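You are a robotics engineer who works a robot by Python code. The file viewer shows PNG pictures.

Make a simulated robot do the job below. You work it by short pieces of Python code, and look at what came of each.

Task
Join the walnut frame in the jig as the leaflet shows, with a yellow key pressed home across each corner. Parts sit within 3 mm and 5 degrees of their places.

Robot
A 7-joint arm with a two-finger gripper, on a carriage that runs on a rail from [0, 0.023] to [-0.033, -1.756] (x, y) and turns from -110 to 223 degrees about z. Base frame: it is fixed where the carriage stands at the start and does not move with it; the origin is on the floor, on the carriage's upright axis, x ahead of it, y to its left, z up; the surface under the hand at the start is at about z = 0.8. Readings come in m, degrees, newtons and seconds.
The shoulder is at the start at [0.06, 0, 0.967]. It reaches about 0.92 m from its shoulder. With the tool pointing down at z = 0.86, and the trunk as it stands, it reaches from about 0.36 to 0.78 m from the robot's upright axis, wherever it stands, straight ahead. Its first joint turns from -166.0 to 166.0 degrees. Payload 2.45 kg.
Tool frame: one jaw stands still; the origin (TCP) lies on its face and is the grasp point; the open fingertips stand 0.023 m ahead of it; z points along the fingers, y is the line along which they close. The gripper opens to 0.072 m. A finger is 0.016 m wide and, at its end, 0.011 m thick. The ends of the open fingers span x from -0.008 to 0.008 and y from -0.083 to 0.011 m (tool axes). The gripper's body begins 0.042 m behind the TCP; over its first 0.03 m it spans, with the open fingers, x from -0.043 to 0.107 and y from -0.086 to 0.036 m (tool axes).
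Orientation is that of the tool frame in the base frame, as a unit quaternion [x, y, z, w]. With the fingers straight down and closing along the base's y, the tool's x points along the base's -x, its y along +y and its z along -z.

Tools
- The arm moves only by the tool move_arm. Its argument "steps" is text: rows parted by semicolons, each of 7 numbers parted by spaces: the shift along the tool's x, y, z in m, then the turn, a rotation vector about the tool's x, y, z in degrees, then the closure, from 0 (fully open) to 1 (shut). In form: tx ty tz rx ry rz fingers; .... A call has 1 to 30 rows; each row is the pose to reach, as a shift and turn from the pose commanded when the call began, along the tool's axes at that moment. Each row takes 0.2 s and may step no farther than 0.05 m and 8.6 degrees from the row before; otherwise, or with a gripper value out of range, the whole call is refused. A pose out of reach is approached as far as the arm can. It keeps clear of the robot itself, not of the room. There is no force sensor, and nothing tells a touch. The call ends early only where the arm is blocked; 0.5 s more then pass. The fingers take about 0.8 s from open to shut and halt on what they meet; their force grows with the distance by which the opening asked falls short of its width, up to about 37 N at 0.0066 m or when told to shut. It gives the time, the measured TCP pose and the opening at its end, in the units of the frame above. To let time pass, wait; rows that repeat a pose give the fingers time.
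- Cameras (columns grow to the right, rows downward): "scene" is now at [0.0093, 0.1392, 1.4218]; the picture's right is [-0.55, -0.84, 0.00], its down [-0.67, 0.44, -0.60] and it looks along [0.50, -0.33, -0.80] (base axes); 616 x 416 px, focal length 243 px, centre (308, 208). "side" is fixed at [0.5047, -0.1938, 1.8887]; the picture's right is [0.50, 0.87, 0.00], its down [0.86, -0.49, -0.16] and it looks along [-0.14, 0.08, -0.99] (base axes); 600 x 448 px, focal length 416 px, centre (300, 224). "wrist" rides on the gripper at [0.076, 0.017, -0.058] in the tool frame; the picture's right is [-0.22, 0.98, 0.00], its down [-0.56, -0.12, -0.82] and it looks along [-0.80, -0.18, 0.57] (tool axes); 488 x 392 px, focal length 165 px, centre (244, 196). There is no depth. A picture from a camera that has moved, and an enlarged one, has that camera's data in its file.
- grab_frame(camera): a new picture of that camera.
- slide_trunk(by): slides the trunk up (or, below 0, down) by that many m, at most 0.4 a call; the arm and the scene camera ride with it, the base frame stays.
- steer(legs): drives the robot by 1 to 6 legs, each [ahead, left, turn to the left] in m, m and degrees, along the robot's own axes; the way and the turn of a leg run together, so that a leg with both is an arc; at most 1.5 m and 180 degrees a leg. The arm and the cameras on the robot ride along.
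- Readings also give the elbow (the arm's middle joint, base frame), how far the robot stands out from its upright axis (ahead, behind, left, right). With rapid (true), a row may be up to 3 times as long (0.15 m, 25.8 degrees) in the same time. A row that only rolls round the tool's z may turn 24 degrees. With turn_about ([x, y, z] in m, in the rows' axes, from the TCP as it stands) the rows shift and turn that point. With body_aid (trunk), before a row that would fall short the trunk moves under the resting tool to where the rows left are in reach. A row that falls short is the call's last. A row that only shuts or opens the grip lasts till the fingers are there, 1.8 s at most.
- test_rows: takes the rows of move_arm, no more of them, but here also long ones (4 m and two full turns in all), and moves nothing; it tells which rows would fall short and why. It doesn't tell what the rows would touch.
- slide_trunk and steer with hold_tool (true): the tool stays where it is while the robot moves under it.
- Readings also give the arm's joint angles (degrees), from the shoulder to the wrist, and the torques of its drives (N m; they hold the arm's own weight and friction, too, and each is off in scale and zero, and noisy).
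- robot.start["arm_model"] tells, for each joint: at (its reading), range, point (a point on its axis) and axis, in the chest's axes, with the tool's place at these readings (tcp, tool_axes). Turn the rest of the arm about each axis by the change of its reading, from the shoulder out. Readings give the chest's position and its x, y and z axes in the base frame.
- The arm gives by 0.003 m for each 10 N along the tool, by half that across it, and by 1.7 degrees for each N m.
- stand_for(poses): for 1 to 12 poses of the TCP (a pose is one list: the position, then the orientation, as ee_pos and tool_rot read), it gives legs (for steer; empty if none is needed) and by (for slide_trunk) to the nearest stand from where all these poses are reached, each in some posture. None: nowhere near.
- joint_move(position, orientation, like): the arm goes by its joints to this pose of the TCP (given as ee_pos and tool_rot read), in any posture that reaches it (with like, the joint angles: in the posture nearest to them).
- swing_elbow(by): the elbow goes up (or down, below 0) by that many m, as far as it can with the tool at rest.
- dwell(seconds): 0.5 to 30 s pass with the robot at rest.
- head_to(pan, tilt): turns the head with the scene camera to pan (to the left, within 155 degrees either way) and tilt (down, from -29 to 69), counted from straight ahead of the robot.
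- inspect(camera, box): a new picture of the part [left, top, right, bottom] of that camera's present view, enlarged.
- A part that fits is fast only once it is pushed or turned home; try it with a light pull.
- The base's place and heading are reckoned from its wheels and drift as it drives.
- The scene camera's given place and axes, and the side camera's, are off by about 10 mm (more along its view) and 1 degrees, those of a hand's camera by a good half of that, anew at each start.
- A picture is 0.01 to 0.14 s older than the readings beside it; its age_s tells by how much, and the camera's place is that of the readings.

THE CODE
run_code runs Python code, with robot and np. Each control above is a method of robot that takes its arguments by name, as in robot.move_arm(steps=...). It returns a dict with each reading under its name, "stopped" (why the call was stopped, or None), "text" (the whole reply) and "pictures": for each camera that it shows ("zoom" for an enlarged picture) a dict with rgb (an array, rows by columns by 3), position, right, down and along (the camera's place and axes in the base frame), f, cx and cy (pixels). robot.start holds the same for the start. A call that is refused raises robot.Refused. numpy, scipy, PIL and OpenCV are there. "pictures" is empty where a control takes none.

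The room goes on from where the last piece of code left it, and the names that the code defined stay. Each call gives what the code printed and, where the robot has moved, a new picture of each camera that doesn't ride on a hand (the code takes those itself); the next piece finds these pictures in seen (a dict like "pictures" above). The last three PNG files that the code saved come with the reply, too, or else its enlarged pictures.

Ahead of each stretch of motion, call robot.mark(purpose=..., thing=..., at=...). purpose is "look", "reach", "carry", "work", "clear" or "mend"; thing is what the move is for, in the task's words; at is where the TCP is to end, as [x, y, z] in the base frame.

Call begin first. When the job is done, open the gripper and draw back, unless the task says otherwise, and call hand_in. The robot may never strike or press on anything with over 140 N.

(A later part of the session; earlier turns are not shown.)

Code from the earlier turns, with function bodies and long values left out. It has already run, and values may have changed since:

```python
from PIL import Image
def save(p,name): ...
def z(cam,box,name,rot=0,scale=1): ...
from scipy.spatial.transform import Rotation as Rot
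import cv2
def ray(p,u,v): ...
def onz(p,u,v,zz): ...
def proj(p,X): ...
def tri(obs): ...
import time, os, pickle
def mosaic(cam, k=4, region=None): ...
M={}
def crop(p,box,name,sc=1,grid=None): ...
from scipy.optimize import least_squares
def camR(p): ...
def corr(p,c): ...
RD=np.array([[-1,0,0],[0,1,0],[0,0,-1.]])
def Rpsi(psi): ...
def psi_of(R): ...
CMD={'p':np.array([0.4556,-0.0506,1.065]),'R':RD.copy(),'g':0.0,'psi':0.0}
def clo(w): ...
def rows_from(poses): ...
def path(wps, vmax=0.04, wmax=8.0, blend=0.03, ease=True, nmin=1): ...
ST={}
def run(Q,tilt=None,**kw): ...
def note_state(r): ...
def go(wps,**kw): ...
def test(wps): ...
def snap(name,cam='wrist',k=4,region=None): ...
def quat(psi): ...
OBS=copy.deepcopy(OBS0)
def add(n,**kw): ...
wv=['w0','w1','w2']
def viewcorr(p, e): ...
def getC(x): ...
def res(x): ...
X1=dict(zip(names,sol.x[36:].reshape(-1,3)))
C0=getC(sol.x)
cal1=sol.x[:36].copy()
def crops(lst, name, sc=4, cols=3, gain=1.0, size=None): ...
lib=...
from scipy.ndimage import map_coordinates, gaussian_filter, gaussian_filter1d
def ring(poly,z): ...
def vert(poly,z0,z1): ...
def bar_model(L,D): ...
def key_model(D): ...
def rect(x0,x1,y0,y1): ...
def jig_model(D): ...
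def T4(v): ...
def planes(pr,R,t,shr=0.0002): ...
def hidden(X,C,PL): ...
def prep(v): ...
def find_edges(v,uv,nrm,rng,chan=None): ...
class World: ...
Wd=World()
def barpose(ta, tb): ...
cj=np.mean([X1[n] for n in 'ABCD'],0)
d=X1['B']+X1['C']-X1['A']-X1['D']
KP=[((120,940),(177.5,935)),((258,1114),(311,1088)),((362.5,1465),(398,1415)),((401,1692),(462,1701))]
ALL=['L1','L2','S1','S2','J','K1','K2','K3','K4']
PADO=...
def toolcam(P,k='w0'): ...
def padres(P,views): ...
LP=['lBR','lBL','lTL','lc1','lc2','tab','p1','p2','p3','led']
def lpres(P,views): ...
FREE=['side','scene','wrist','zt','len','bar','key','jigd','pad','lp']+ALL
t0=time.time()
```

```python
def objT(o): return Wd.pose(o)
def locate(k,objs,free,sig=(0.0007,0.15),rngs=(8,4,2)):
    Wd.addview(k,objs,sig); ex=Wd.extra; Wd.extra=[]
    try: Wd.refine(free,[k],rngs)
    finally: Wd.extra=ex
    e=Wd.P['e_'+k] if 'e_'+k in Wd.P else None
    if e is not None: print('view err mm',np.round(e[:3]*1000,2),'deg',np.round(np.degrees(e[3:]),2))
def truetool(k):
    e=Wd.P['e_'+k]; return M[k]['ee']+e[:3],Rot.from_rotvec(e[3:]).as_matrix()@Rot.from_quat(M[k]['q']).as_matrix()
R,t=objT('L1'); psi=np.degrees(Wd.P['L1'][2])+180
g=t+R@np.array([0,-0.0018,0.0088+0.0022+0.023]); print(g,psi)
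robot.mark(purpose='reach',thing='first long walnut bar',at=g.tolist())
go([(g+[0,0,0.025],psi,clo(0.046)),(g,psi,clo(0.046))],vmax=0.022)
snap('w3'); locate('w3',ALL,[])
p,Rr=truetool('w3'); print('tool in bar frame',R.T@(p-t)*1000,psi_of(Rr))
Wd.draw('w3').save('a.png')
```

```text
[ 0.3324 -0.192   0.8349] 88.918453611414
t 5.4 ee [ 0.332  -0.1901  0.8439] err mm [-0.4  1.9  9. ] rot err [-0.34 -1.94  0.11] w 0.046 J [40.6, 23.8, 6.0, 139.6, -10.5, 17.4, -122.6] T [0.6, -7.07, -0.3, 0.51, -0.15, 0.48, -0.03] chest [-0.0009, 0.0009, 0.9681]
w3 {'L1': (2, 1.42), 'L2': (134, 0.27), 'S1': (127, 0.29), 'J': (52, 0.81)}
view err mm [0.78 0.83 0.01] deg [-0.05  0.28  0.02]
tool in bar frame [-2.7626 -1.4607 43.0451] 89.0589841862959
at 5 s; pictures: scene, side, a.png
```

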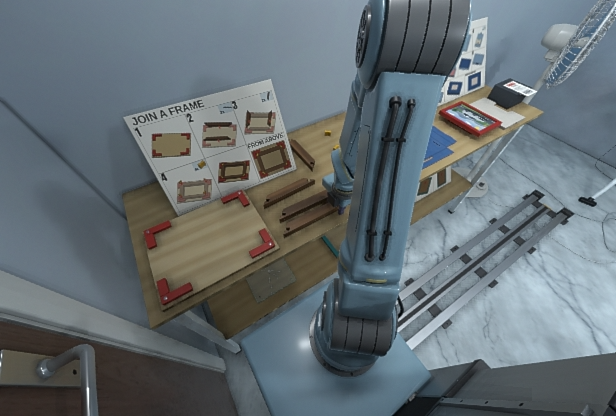

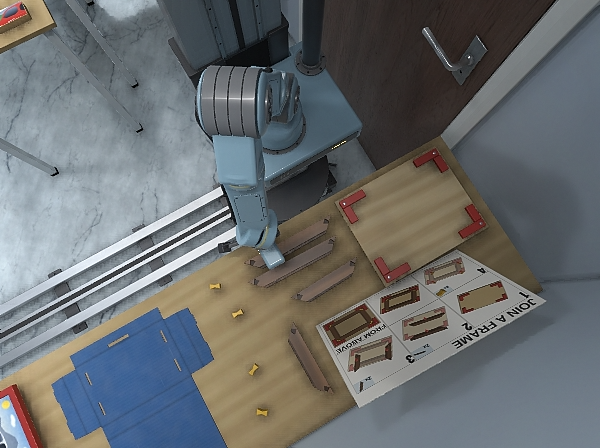

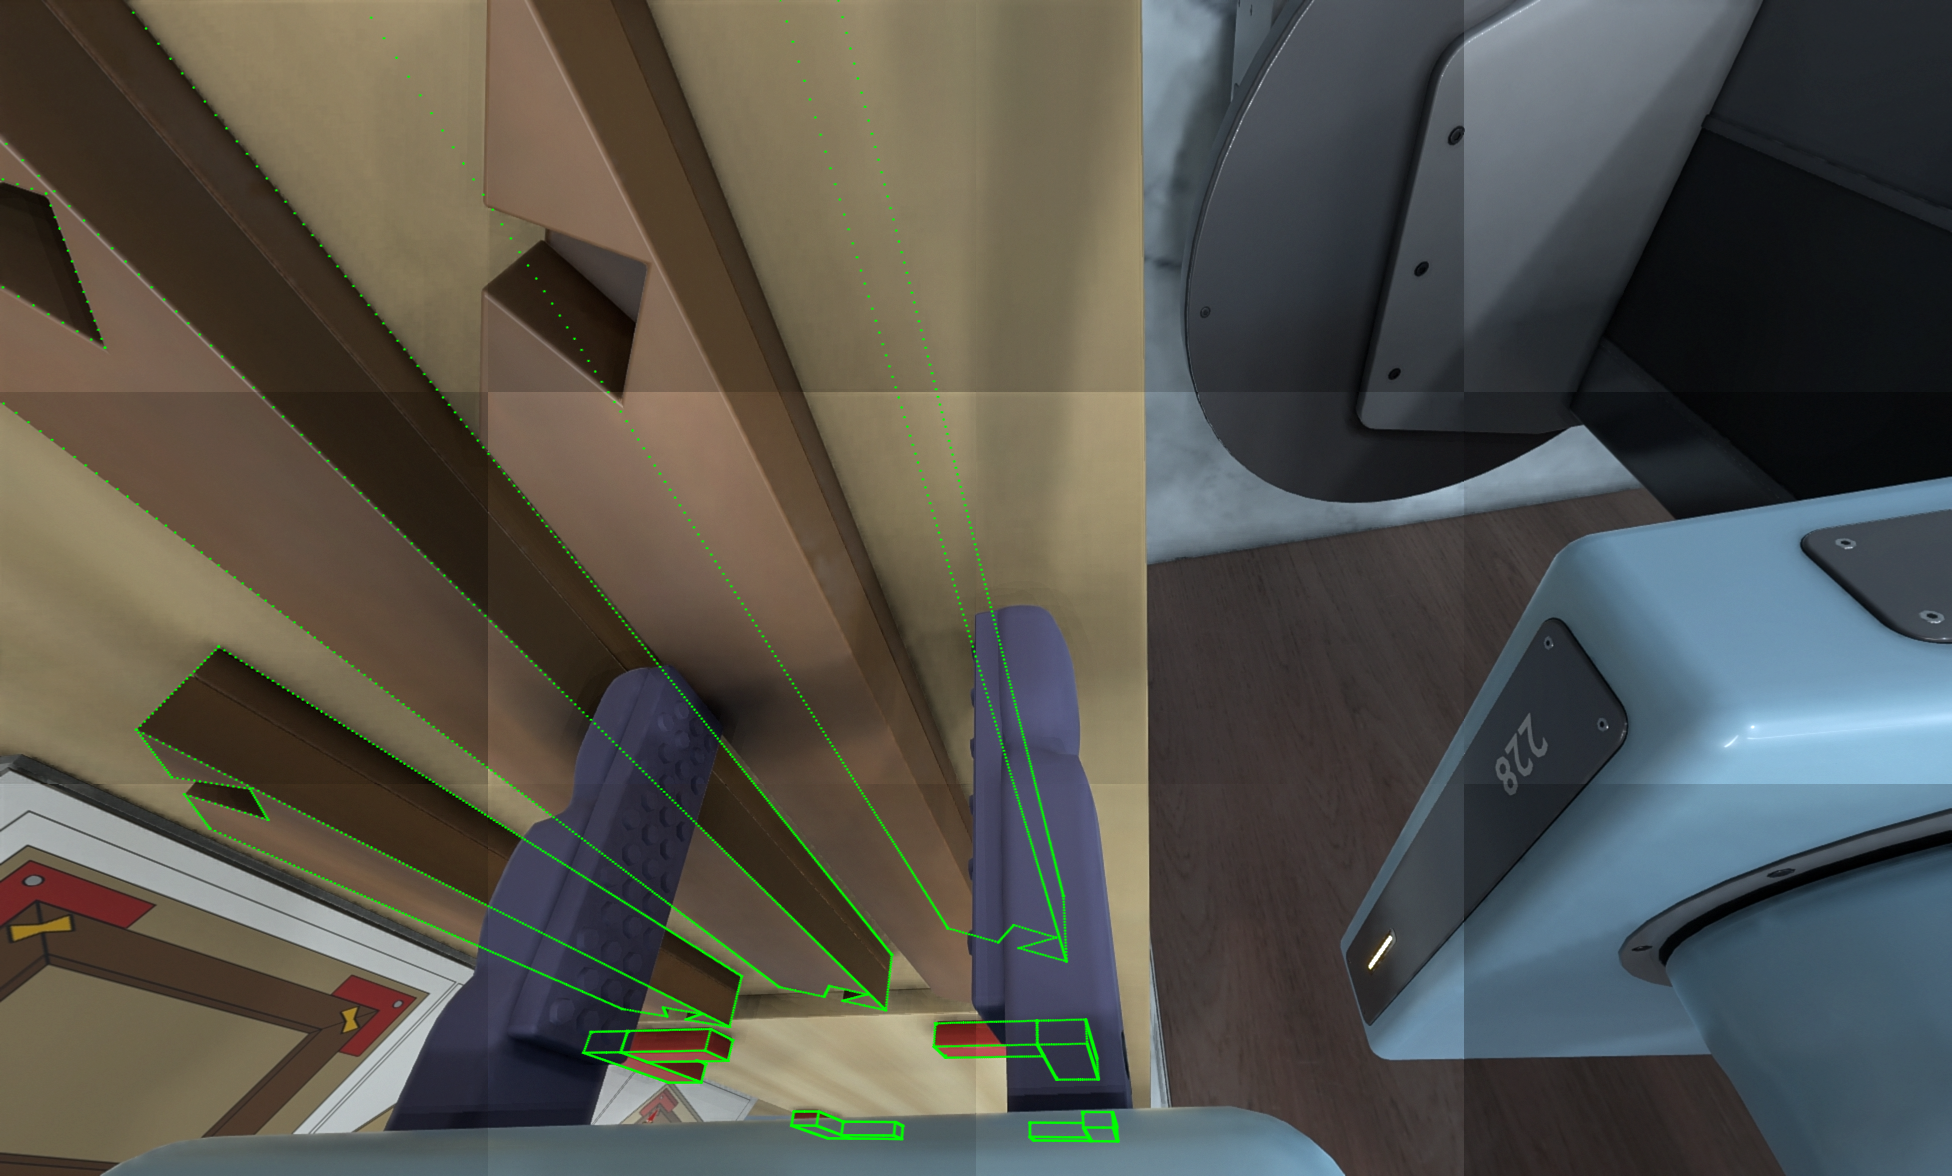

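```python
snap('s3','side',6); snap('h3','scene',6,(115,100,385,320))
Wd.views.pop('w3')
Wd.par('L1b',Wd.P['L1']+[0.0215,0.053,0])
crop(M['s3'],(0,300,1300,1200),'a.png',1.3); crop(M['h3'],(850,300,1500,900),'b.png',2)
```

```text
at 5 s; pictures: a.png, b.png
```

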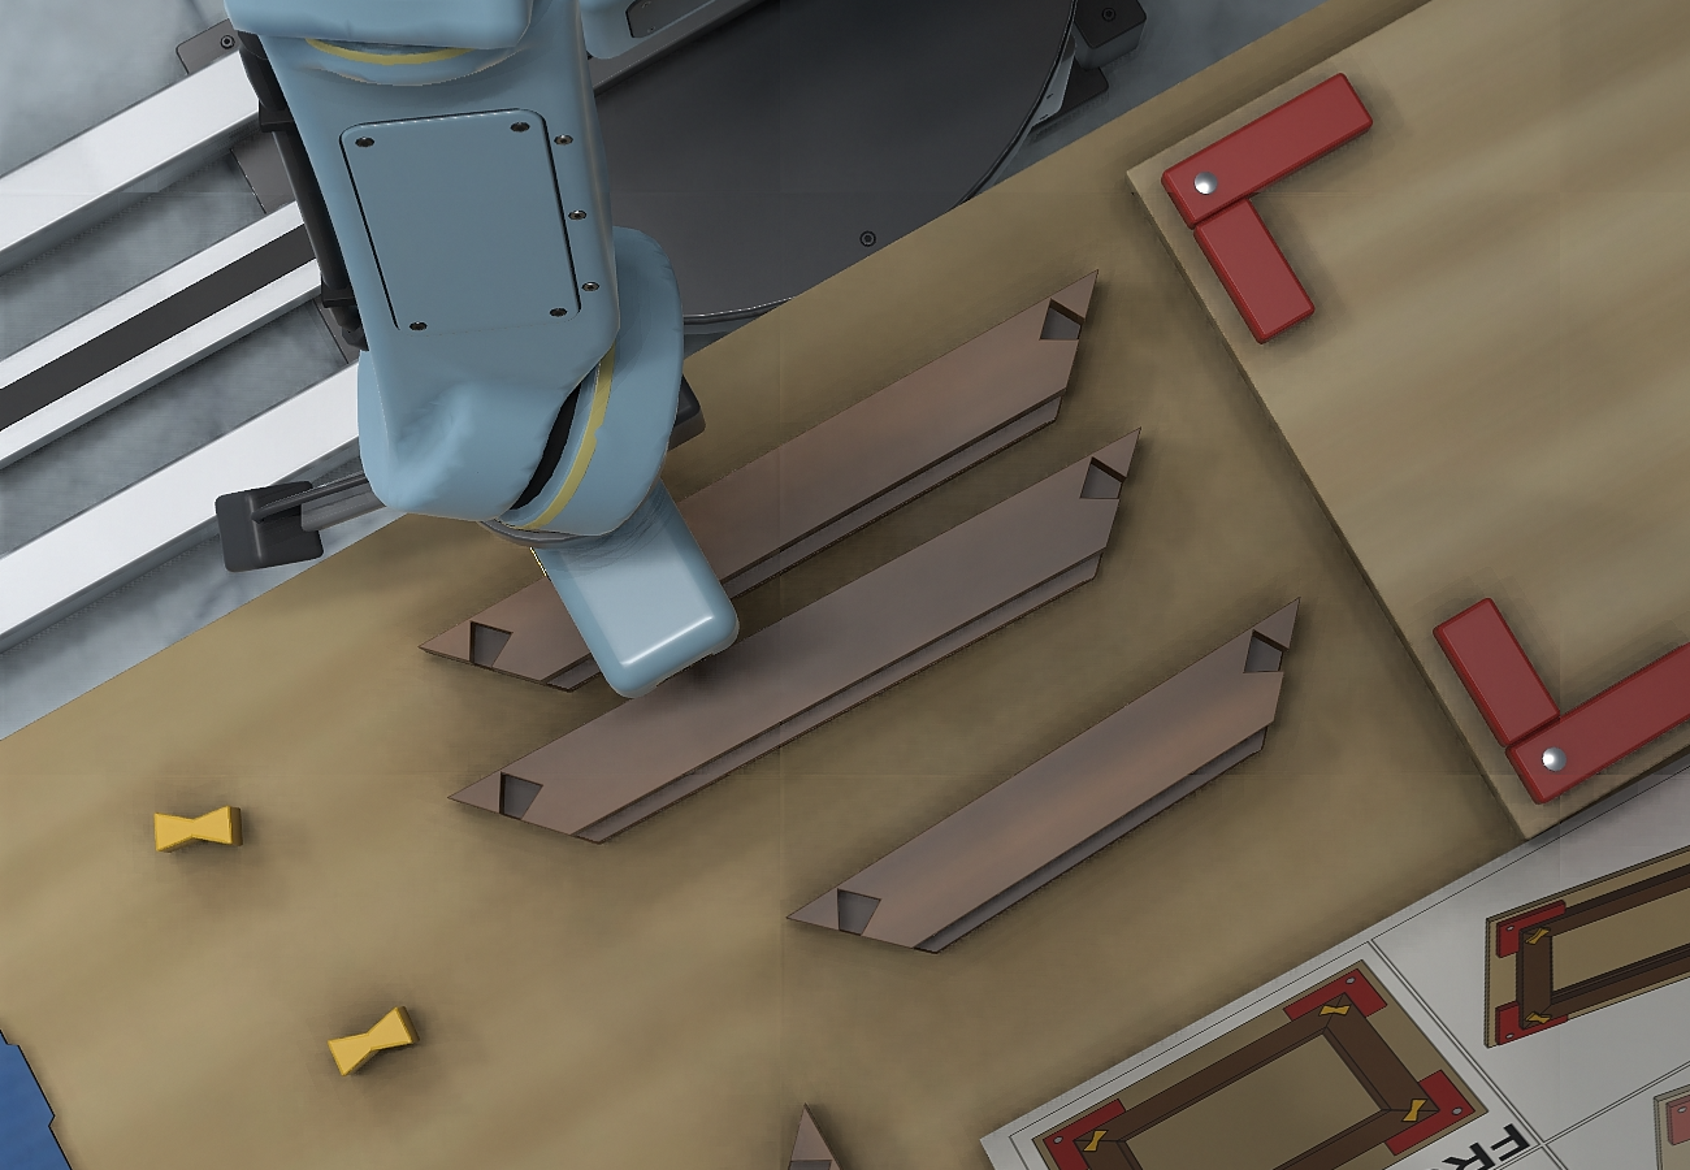

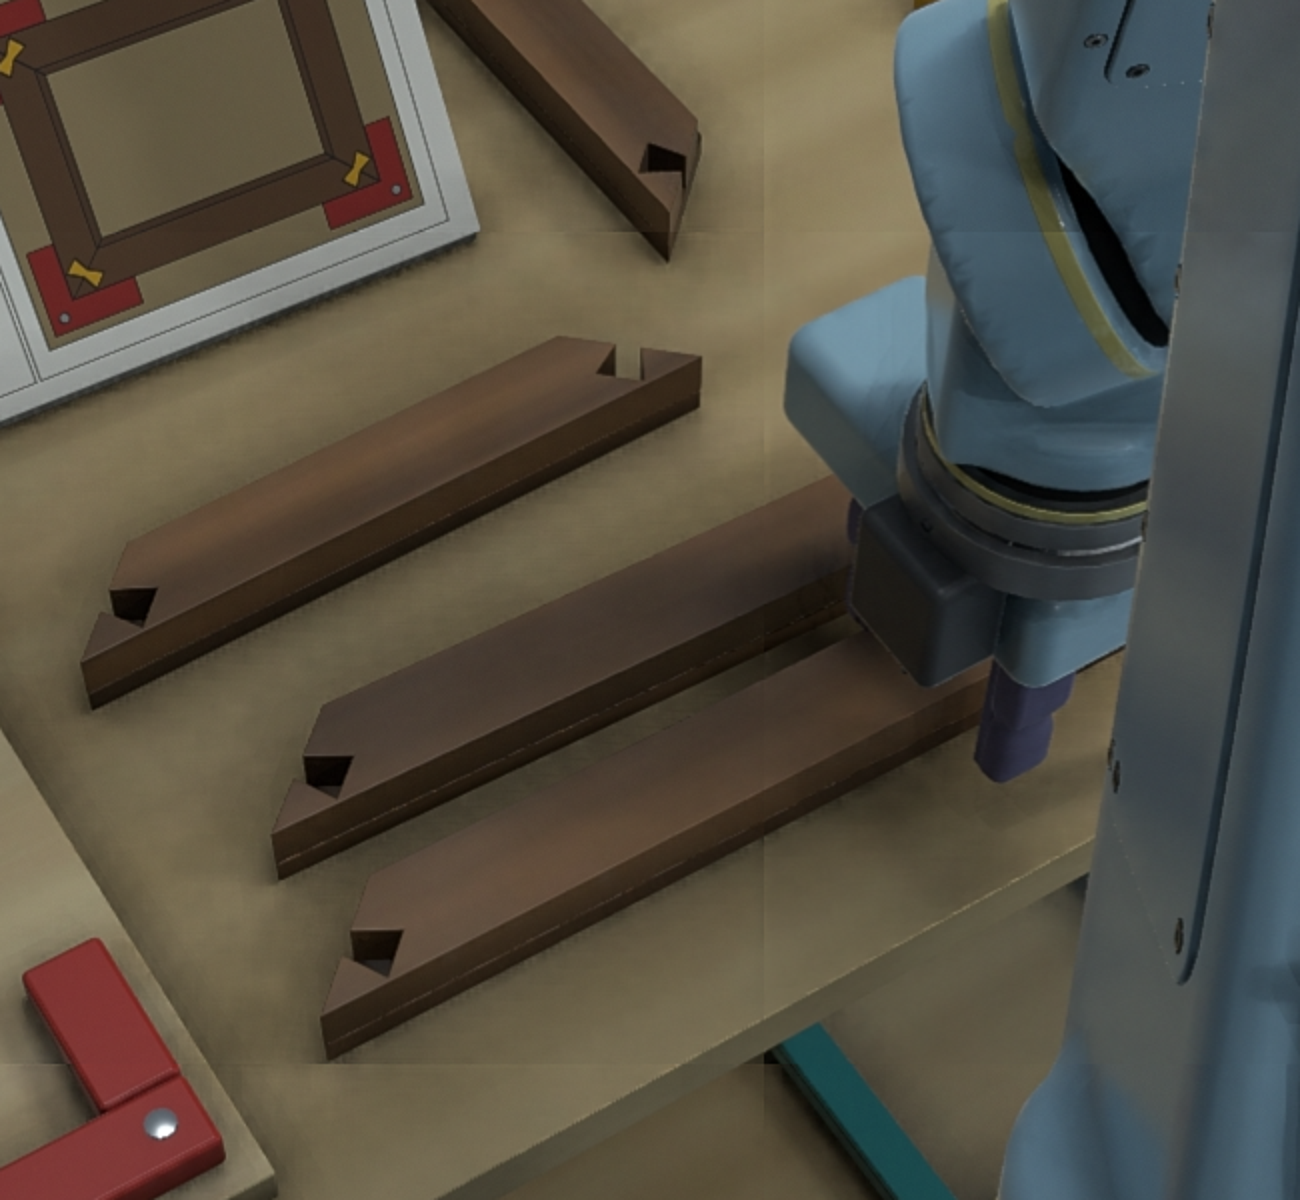

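```python
Wd.P['L1b'][:]=barpose(onz(Wd.cam('s2'),1098/1.3,270/1.3+300,0.8224),onz(Wd.cam('s2'),418/1.3,648/1.3+300,0.8224))
A2=['L1b']+ALL[1:]
for k in ['s3','h3','w3']: Wd.addview(k,A2,(0.001,0.25))
ex=Wd.extra; Wd.extra=[]
Wd.refine(['L1b'],['s3','h3','w3'],(6,3,2)); Wd.extra=ex
Wd.show(['L1b','L1','e_w3','e_h3'])
R,t=objT('L1b'); R2,t2=objT('L2'); print('L2 outer in L1 frame',R.T@(t2-t))
Wd.draw('w3',box=(0,0,1300,1176)).save('a.png')
```

```text
s3 {'L1b': (145, 0.43), 'L2': (169, 0.39), 'S1': (174, 0.36), 'S2': (179, 0.61), 'J': (283, 0.2), 'K1': (31, 0.36), 'K2': (29, 0.25), 'K3': (28, 0.3), 'K4': (31, 0.22)}
h3 {'L1b': (90, 0.18), 'L2': (91, 0.21), 'S1': (115, 0.24), 'S2': (93, 0.13), 'J': (263, 0.12), 'K3': (11, 0.22), 'K4': (28, 0.27)}
w3 {'L1b': (172, 0.36), 'L2': (133, 0.27), 'S1': (127, 0.26), 'J': (53, 0.79)}
L1b [  353.49  -133.76 -1595.59] +- [0.04 0.04 0.36]
L1 [  334.19  -192.06 -1589.67] +- [0.]
e_w3 [ 0.63  0.9   0.27 -1.29  6.09 -0.45] +- [0.07 0.05 0.09 0.34 0.48 0.38]
e_h3 [-0.07  0.06 -0.27  0.03 -0.05  0.02] +- [0.25 0.26 0.14 0.31 0.31 0.2 ]
L2 outer in L1 frame [0.0149 0.0507 0.    ]
at 5 s; pictures: a.png
```

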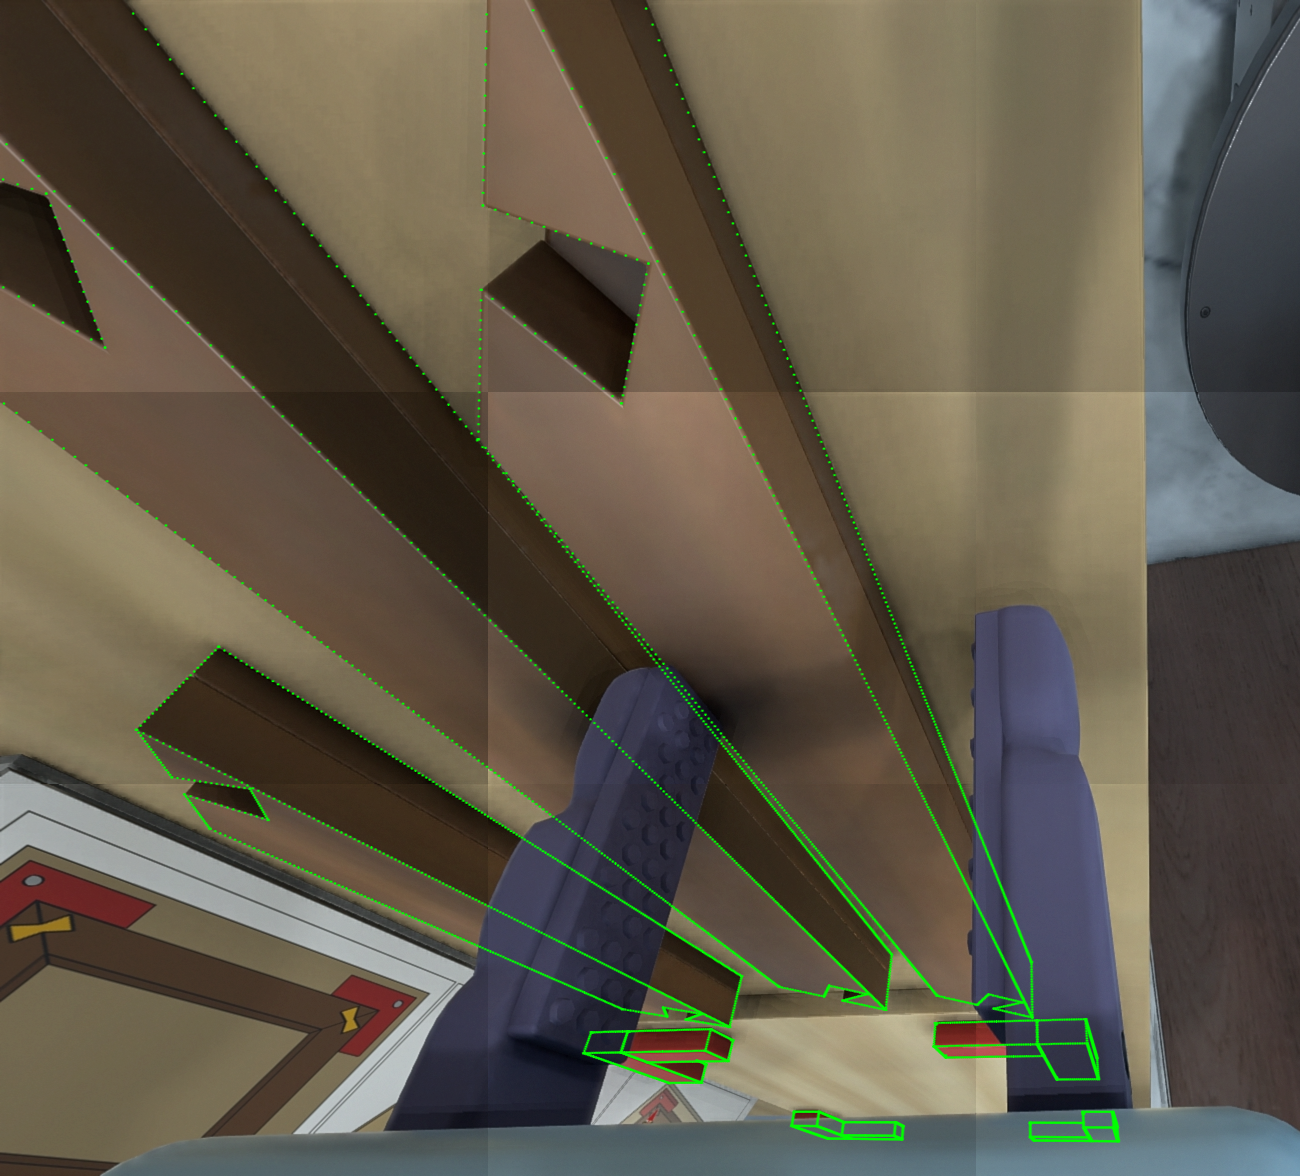

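```python
p,Rr=truetool('w3'); print('moving tip z',(p+Rr@np.array([0,-0.048,0.023]))[2],'bar top',Wd.P['zt'][0]+Wd.P['bar'][2])
c=Wd.cam('w3'); top=onz(c,484,290,Wd.P['zt'][0]+Wd.P['bar'][2]); 
print([(round(d*1000,1),np.round(proj(c,top-[0,0,d]),1).tolist()) for d in np.arange(0.011,0.017,0.001)])
R,t=objT('L1b'); psi=np.degrees(Wd.P['L1b'][2])+180
g=t+R@np.array([0,-0.003,0.0088+0.0022+0.023]); print(g,psi)
robot.mark(purpose='mend',thing='first long walnut bar',at=g.tolist())
go([(CMD['p']+[0,0,0.03],CMD['psi'],clo(0.046)),(g+[0,0,0.03],psi,clo(0.037)),(g+[0,0,0.02],psi,clo(0.037))],vmax=0.025,blend=0.012)
snap('w4'); locate('w4',A2,[])
p,Rr=truetool('w4'); print('tool in bar frame',R.T@(p-t)*1000,psi_of(Rr))
Wd.draw('w4',box=(0,0,1300,1176)).save('a.png')
```

```text
moving tip z 0.8225155826271633 bar top 0.8223452307005896
[(np.float64(11.0), [533.4, 248.3]), (np.float64(12.0), [537.4, 244.9]), (np.float64(13.0), [541.4, 241.5]), (np.float64(14.0), [545.3, 238.2]), (np.float64(15.0), [549.1, 235.0]), (np.float64(16.0), [552.9, 231.8]), (np.float64(17.0), [556.6, 228.6])]
[ 0.3505 -0.1337  0.8349] 88.57967112282294
t 7.3 ee [ 0.3499 -0.1332  0.8542] err mm [-0.6  0.5 -0.7] rot err [-0.08  0.08 -0.04] w 0.0368 J [29.5, 21.1, 5.6, 140.6, -11.5, 21.5, -112.4] T [1.16, -18.37, -0.1, -3.87, -0.11, -0.31, -0.14] chest [0.0003, -0.0005, 0.968]
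w4 {'L1b': (75, 0.48), 'L2': (113, 0.22), 'S1': (80, 0.19), 'J': (42, 0.5)}
view err mm [ 0.1  -0.28  0.39] deg [-0.03 -0.1   0.01]
tool in bar frame [-0.2005 -3.4947 53.7259] 88.55622591919797
at 7 s; pictures: scene, side, a.png
```

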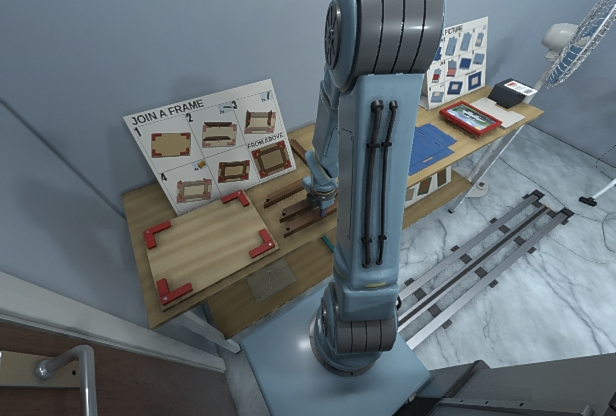

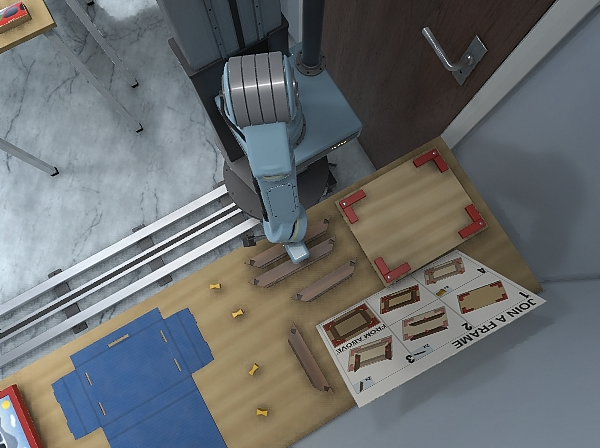

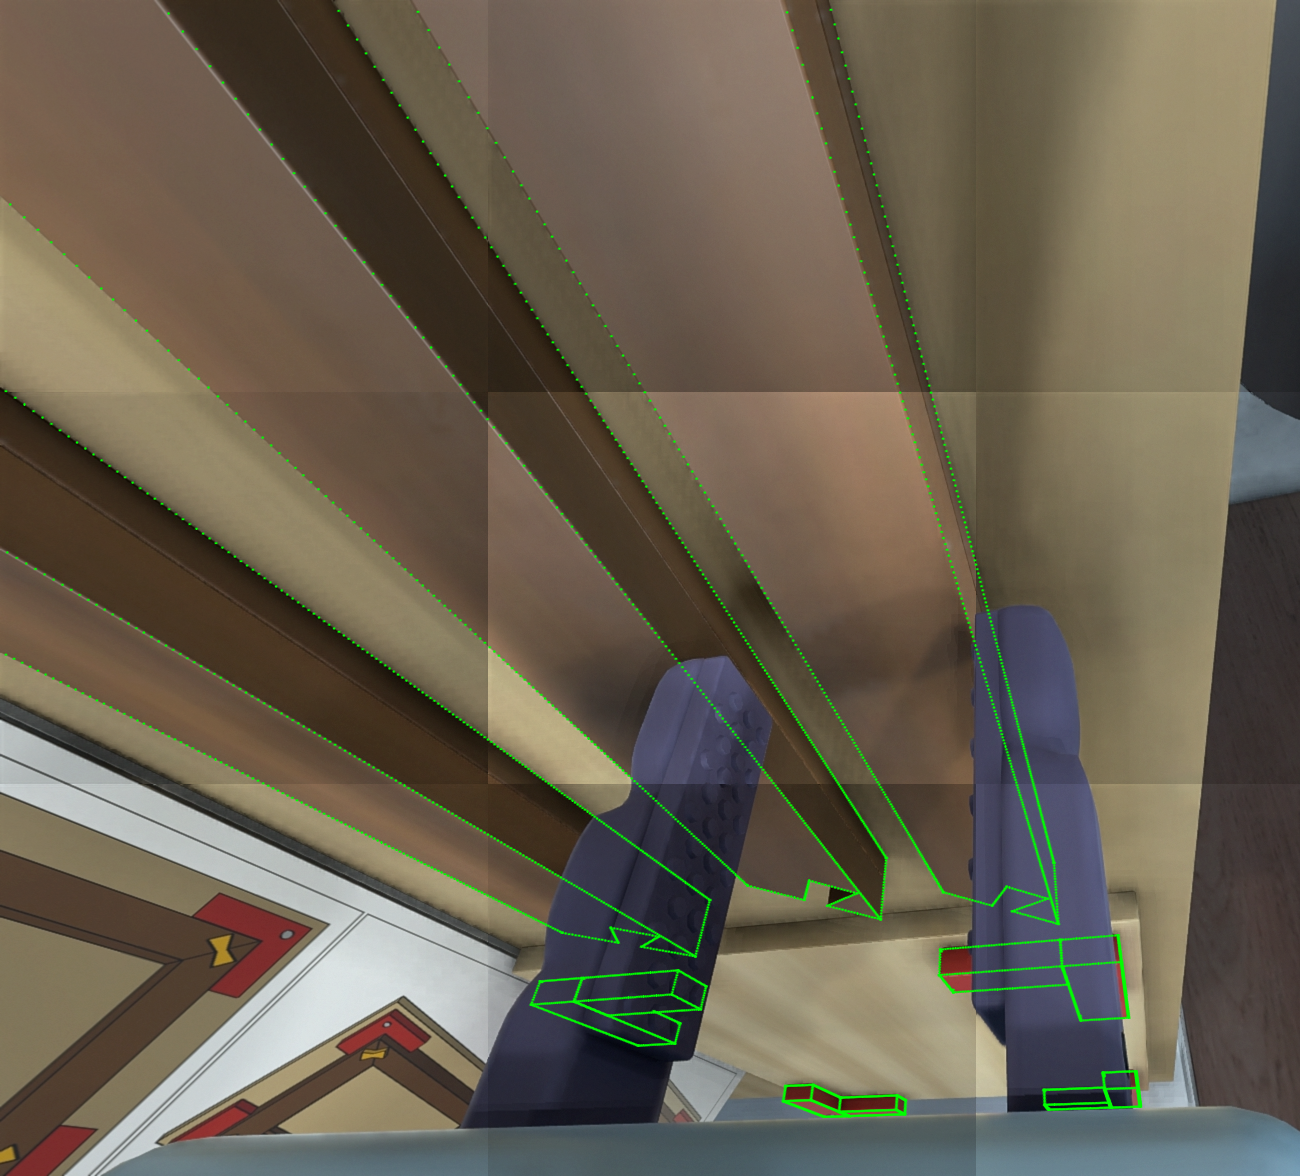

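```python
g2=t+R@np.array([0,-0.0006,0.0088+0.0022+0.023])
robot.mark(purpose='reach',thing='first long walnut bar',at=g2.tolist())
Q=[np.r_[g+[0.0005,0,0.011],psi,clo(0.037)],np.r_[g+[0.0008,0,0.003],psi,clo(0.037)],np.r_[g+[0.0015,0,0],psi,clo(0.037)],np.r_[g2,psi,clo(0.037)],np.r_[g2,psi,1],np.r_[g2,psi,1]]
run(Q)
snap('w5'); snap('s5','side',6,(190,170,390,320))
Wd.par('L1c',Wd.P['L1b']); A3=['L1c']+ALL[1:]
for k in ['s5','w5']: Wd.addview(k,A3,(0.0007,0.15))
Wd.extra=[]; Wd.refine(['L1c'],['s5','w5'],(10,5,3,2)); Wd.show(['L1c','e_w5'])
R,t=objT('L1c'); p,Rr=truetool('w5'); print('tool in bar frame',R.T@(p-t)*1000,psi_of(Rr)-np.degrees(Wd.P['L1c'][2])-180)
Wd.draw('w5',box=(0,0,1300,1176)).save('a.png')
```

```text
t 9.1 ee [ 0.3527 -0.1319  0.8343] err mm [-0.2  1.8 -0.6] rot err [-0.08  0.08 -0.04] w 0.0292 J [28.3, 24.6, 4.5, 140.9, -11.4, 17.1, -110.2] T [2.04, -18.98, 0.43, -3.32, 0.0, -0.2, -0.2] chest [0.0003, -0.0005, 0.968]
s5 {'L1c': (139, 0.34), 'L2': (168, 0.39), 'S1': (174, 0.39), 'J': (104, 0.25), 'K1': (31, 0.33), 'K2': (29, 0.26)}
w5 {'L1c': (69, 0.31), 'L2': (101, 0.33), 'S1': (86, 0.32), 'J': (34, 0.65)}
L1c [  352.86  -133.9  -1596.43] +- [0.04 0.11 0.52]
e_w5 [ 0.07 -0.12  0.52  0.49 -0.49 -0.63] +- [0.05 0.25 0.06 0.52 0.44 0.48]
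tool in bar frame [-1.8743 -0.1454 33.956 ] -0.026256301467327603
at 9 s; pictures: scene, side, a.png
```

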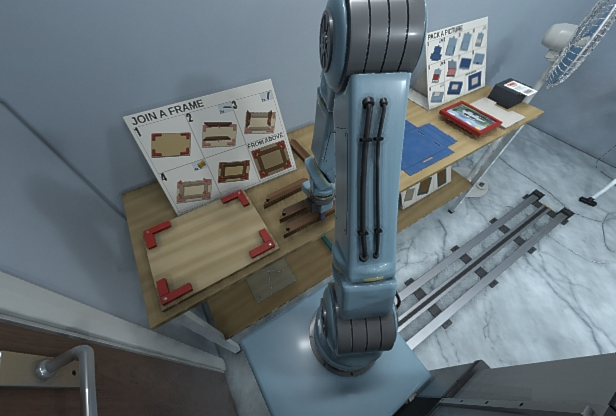

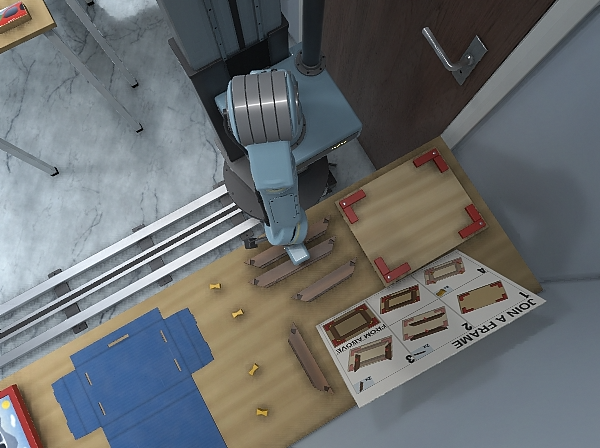

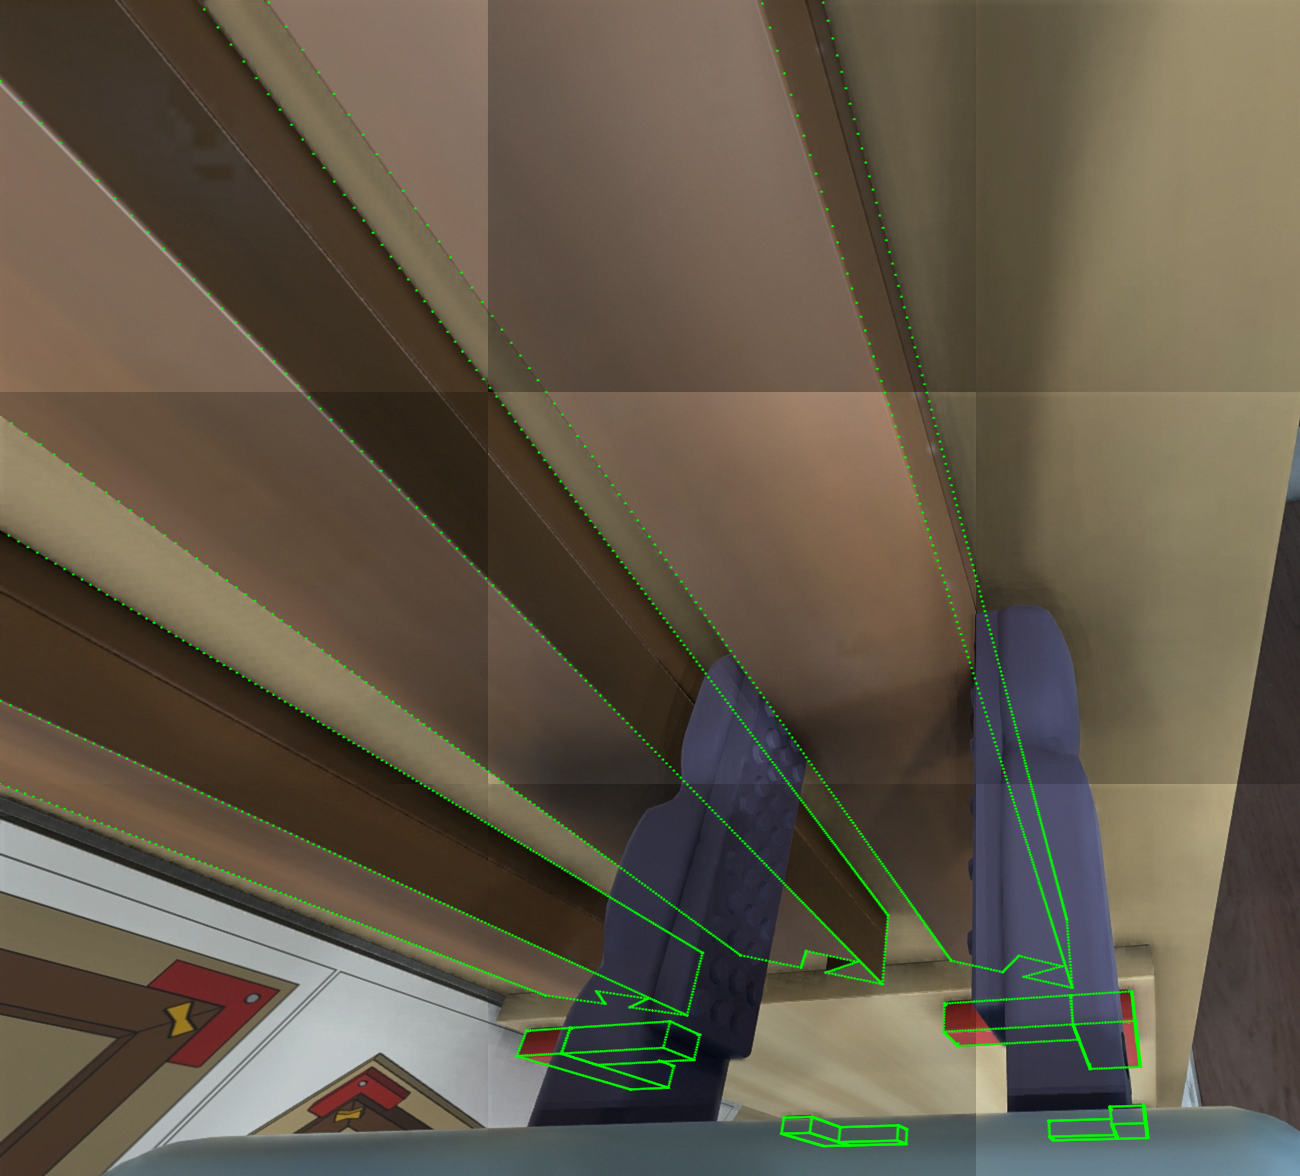

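```python
def inhand(o,k):
    R,t=Wd.pose(o); p,Rr=truetool(k); return Rr.T@R,Rr.T@(t-p)
def pose6(R,t):
    yaw=np.arctan2(R[1,0],R[0,0]); rv=Rot.from_matrix(Rot.from_euler('z',-yaw).as_matrix()@R).as_rotvec(); return np.r_[t,yaw,rv[0],rv[1]]
def held_now(H):
    Rr=Rot.from_quat(ST['tool_rot']).as_matrix(); return pose6(Rr@H[0],np.array(ST['ee_pos'])+Rr@H[1])
def slot(side,off=0.0003,dz=0.0,along=0.0):
    RJ,tJ=Wd.pose('J'); LL,LS=Wd.P['len']
    x,y,a={'near':(-LS/2-off,0,-90),'far':(LS/2+off,0,90),'right':(0,-LL/2-off,0),'left':(0,LL/2+off,180)}[side]
    R=RJ@Rot.from_euler('z',a,degrees=True).as_matrix()
    return R,tJ+RJ@np.array([x,y,dz])+R[:,0]*along
def tool_for(Rb,tb,H,near_psi):
    Rr=Rb@H[0].T; ps=psi_of(Rr); ps+=360*np.round((near_psi-ps)/360)
    return tb-Rpsi(ps)@H[1],ps
def rel(o,Rt,tt):
    R,t=Wd.pose(o); d=Rt.T@(t-tt)*1000; a=Rot.from_matrix(Rt.T@R).as_rotvec(degrees=True)
    print(o,'off target: along,inward,up mm',np.round(d,2),'deg',np.round(a,2)); return d,a
JREG={'side':(325,135,505,300),'scene':(130,180,290,320)}
def look(n,objs,free,cams=('side','scene','wrist'),rngs=(10,5,3,2)):
    ks=[]
    for cam in cams:
        k={'side':'s','scene':'h','wrist':'w'}[cam]+n
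        snap(k,cam,4 if cam=='wrist' else 6,JREG.get(cam)); Wd.addview(k,objs,(0.0007,0.15)); ks.append(k)
    Wd.extra=[]; Wd.refine(free,ks,rngs); return ks
H1=inhand('L1c','w5'); print(H1)
Rb,tb=slot('near'); pt,ps=tool_for(Rb,tb,H1,90); print(pt,ps)
robot.mark(purpose='carry',thing='first long walnut bar',at=pt.tolist())
p0=CMD['p'].copy()
go([(p0+[0.002,0,0.048],CMD['psi'],1),((0.385,0.02,0.89),ps,1),(pt+[0.001,0,0.04],ps,1),(pt+[0.0005,0,0.015],ps,1)],vmax=0.035,blend=0.06)
Wd.par('L1x',held_now(H1)); B1=['L1x','J','L2','S1']
look('6',B1,['L1x'])
Wd.show(['L1x','e_w6','e_h6']); rel('L1x',Rb,tb); print(inhand('L1x','w6'))
Wd.draw('s6').save('a.png'); Wd.draw('h6').save('b.png'); Wd.draw('w6',box=(0,0,1400,1176)).save('c.png')
```

```text
(array([[ 1.    , -0.0005,  0.0009],
       [-0.0005, -1.    ,  0.0009],
       [ 0.0009, -0.0009, -1.    ]]), array([ 0.0018, -0.0002,  0.034 ]))
[0.3643 0.1829 0.8477] 88.8743529563469
t 12.2 ee [0.3634 0.1824 0.8633] err mm [-1.4 -0.5  0.6] rot err [-0.08  0.24  0.07] w 0.0292 J [-23.6, 22.8, 8.8, 134.1, -15.1, 27.6, -56.8] T [1.06, -20.28, 0.04, -4.9, -0.21, -0.34, -0.01] chest [0.0003, -0.0013, 0.9669]
s6 {'L1x': (104, 0.19), 'J': (228, 0.21), 'L2': (36, 0.43), 'S1': (102, 0.34)}
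h6 {'L1x': (113, 0.27), 'J': (197, 0.19)}
w6 {'L1x': (67, 0.14), 'J': (64, 0.51)}
L1x [  364.83   180.94   829.24 -1587.47    -3.18    -0.01] +- [0.09 0.1  0.17 0.93 3.11 1.64]
e_w6 [ 0.7  -0.84 -0.97 -0.72  1.51  0.15] +- [0.06 0.26 0.16 1.27 0.84 0.63]
e_h6 [-0.12  0.07  0.09  0.   -0.15  0.12] +- [0.29 0.31 0.28 0.4  0.39 0.38]
L1x off target: along,inward,up mm [ 0.06  0.4  15.46] deg [-0.18 -0.    0.14]
(array([[ 1.    , -0.0015,  0.0022],
       [-0.0016, -1.    ,  0.0025],
       [ 0.0022, -0.0026, -1.    ]]), array([ 0.0005, -0.0009,  0.0331]))
at 12 s; pictures: scene, side, a.png, b.png, c.png
```

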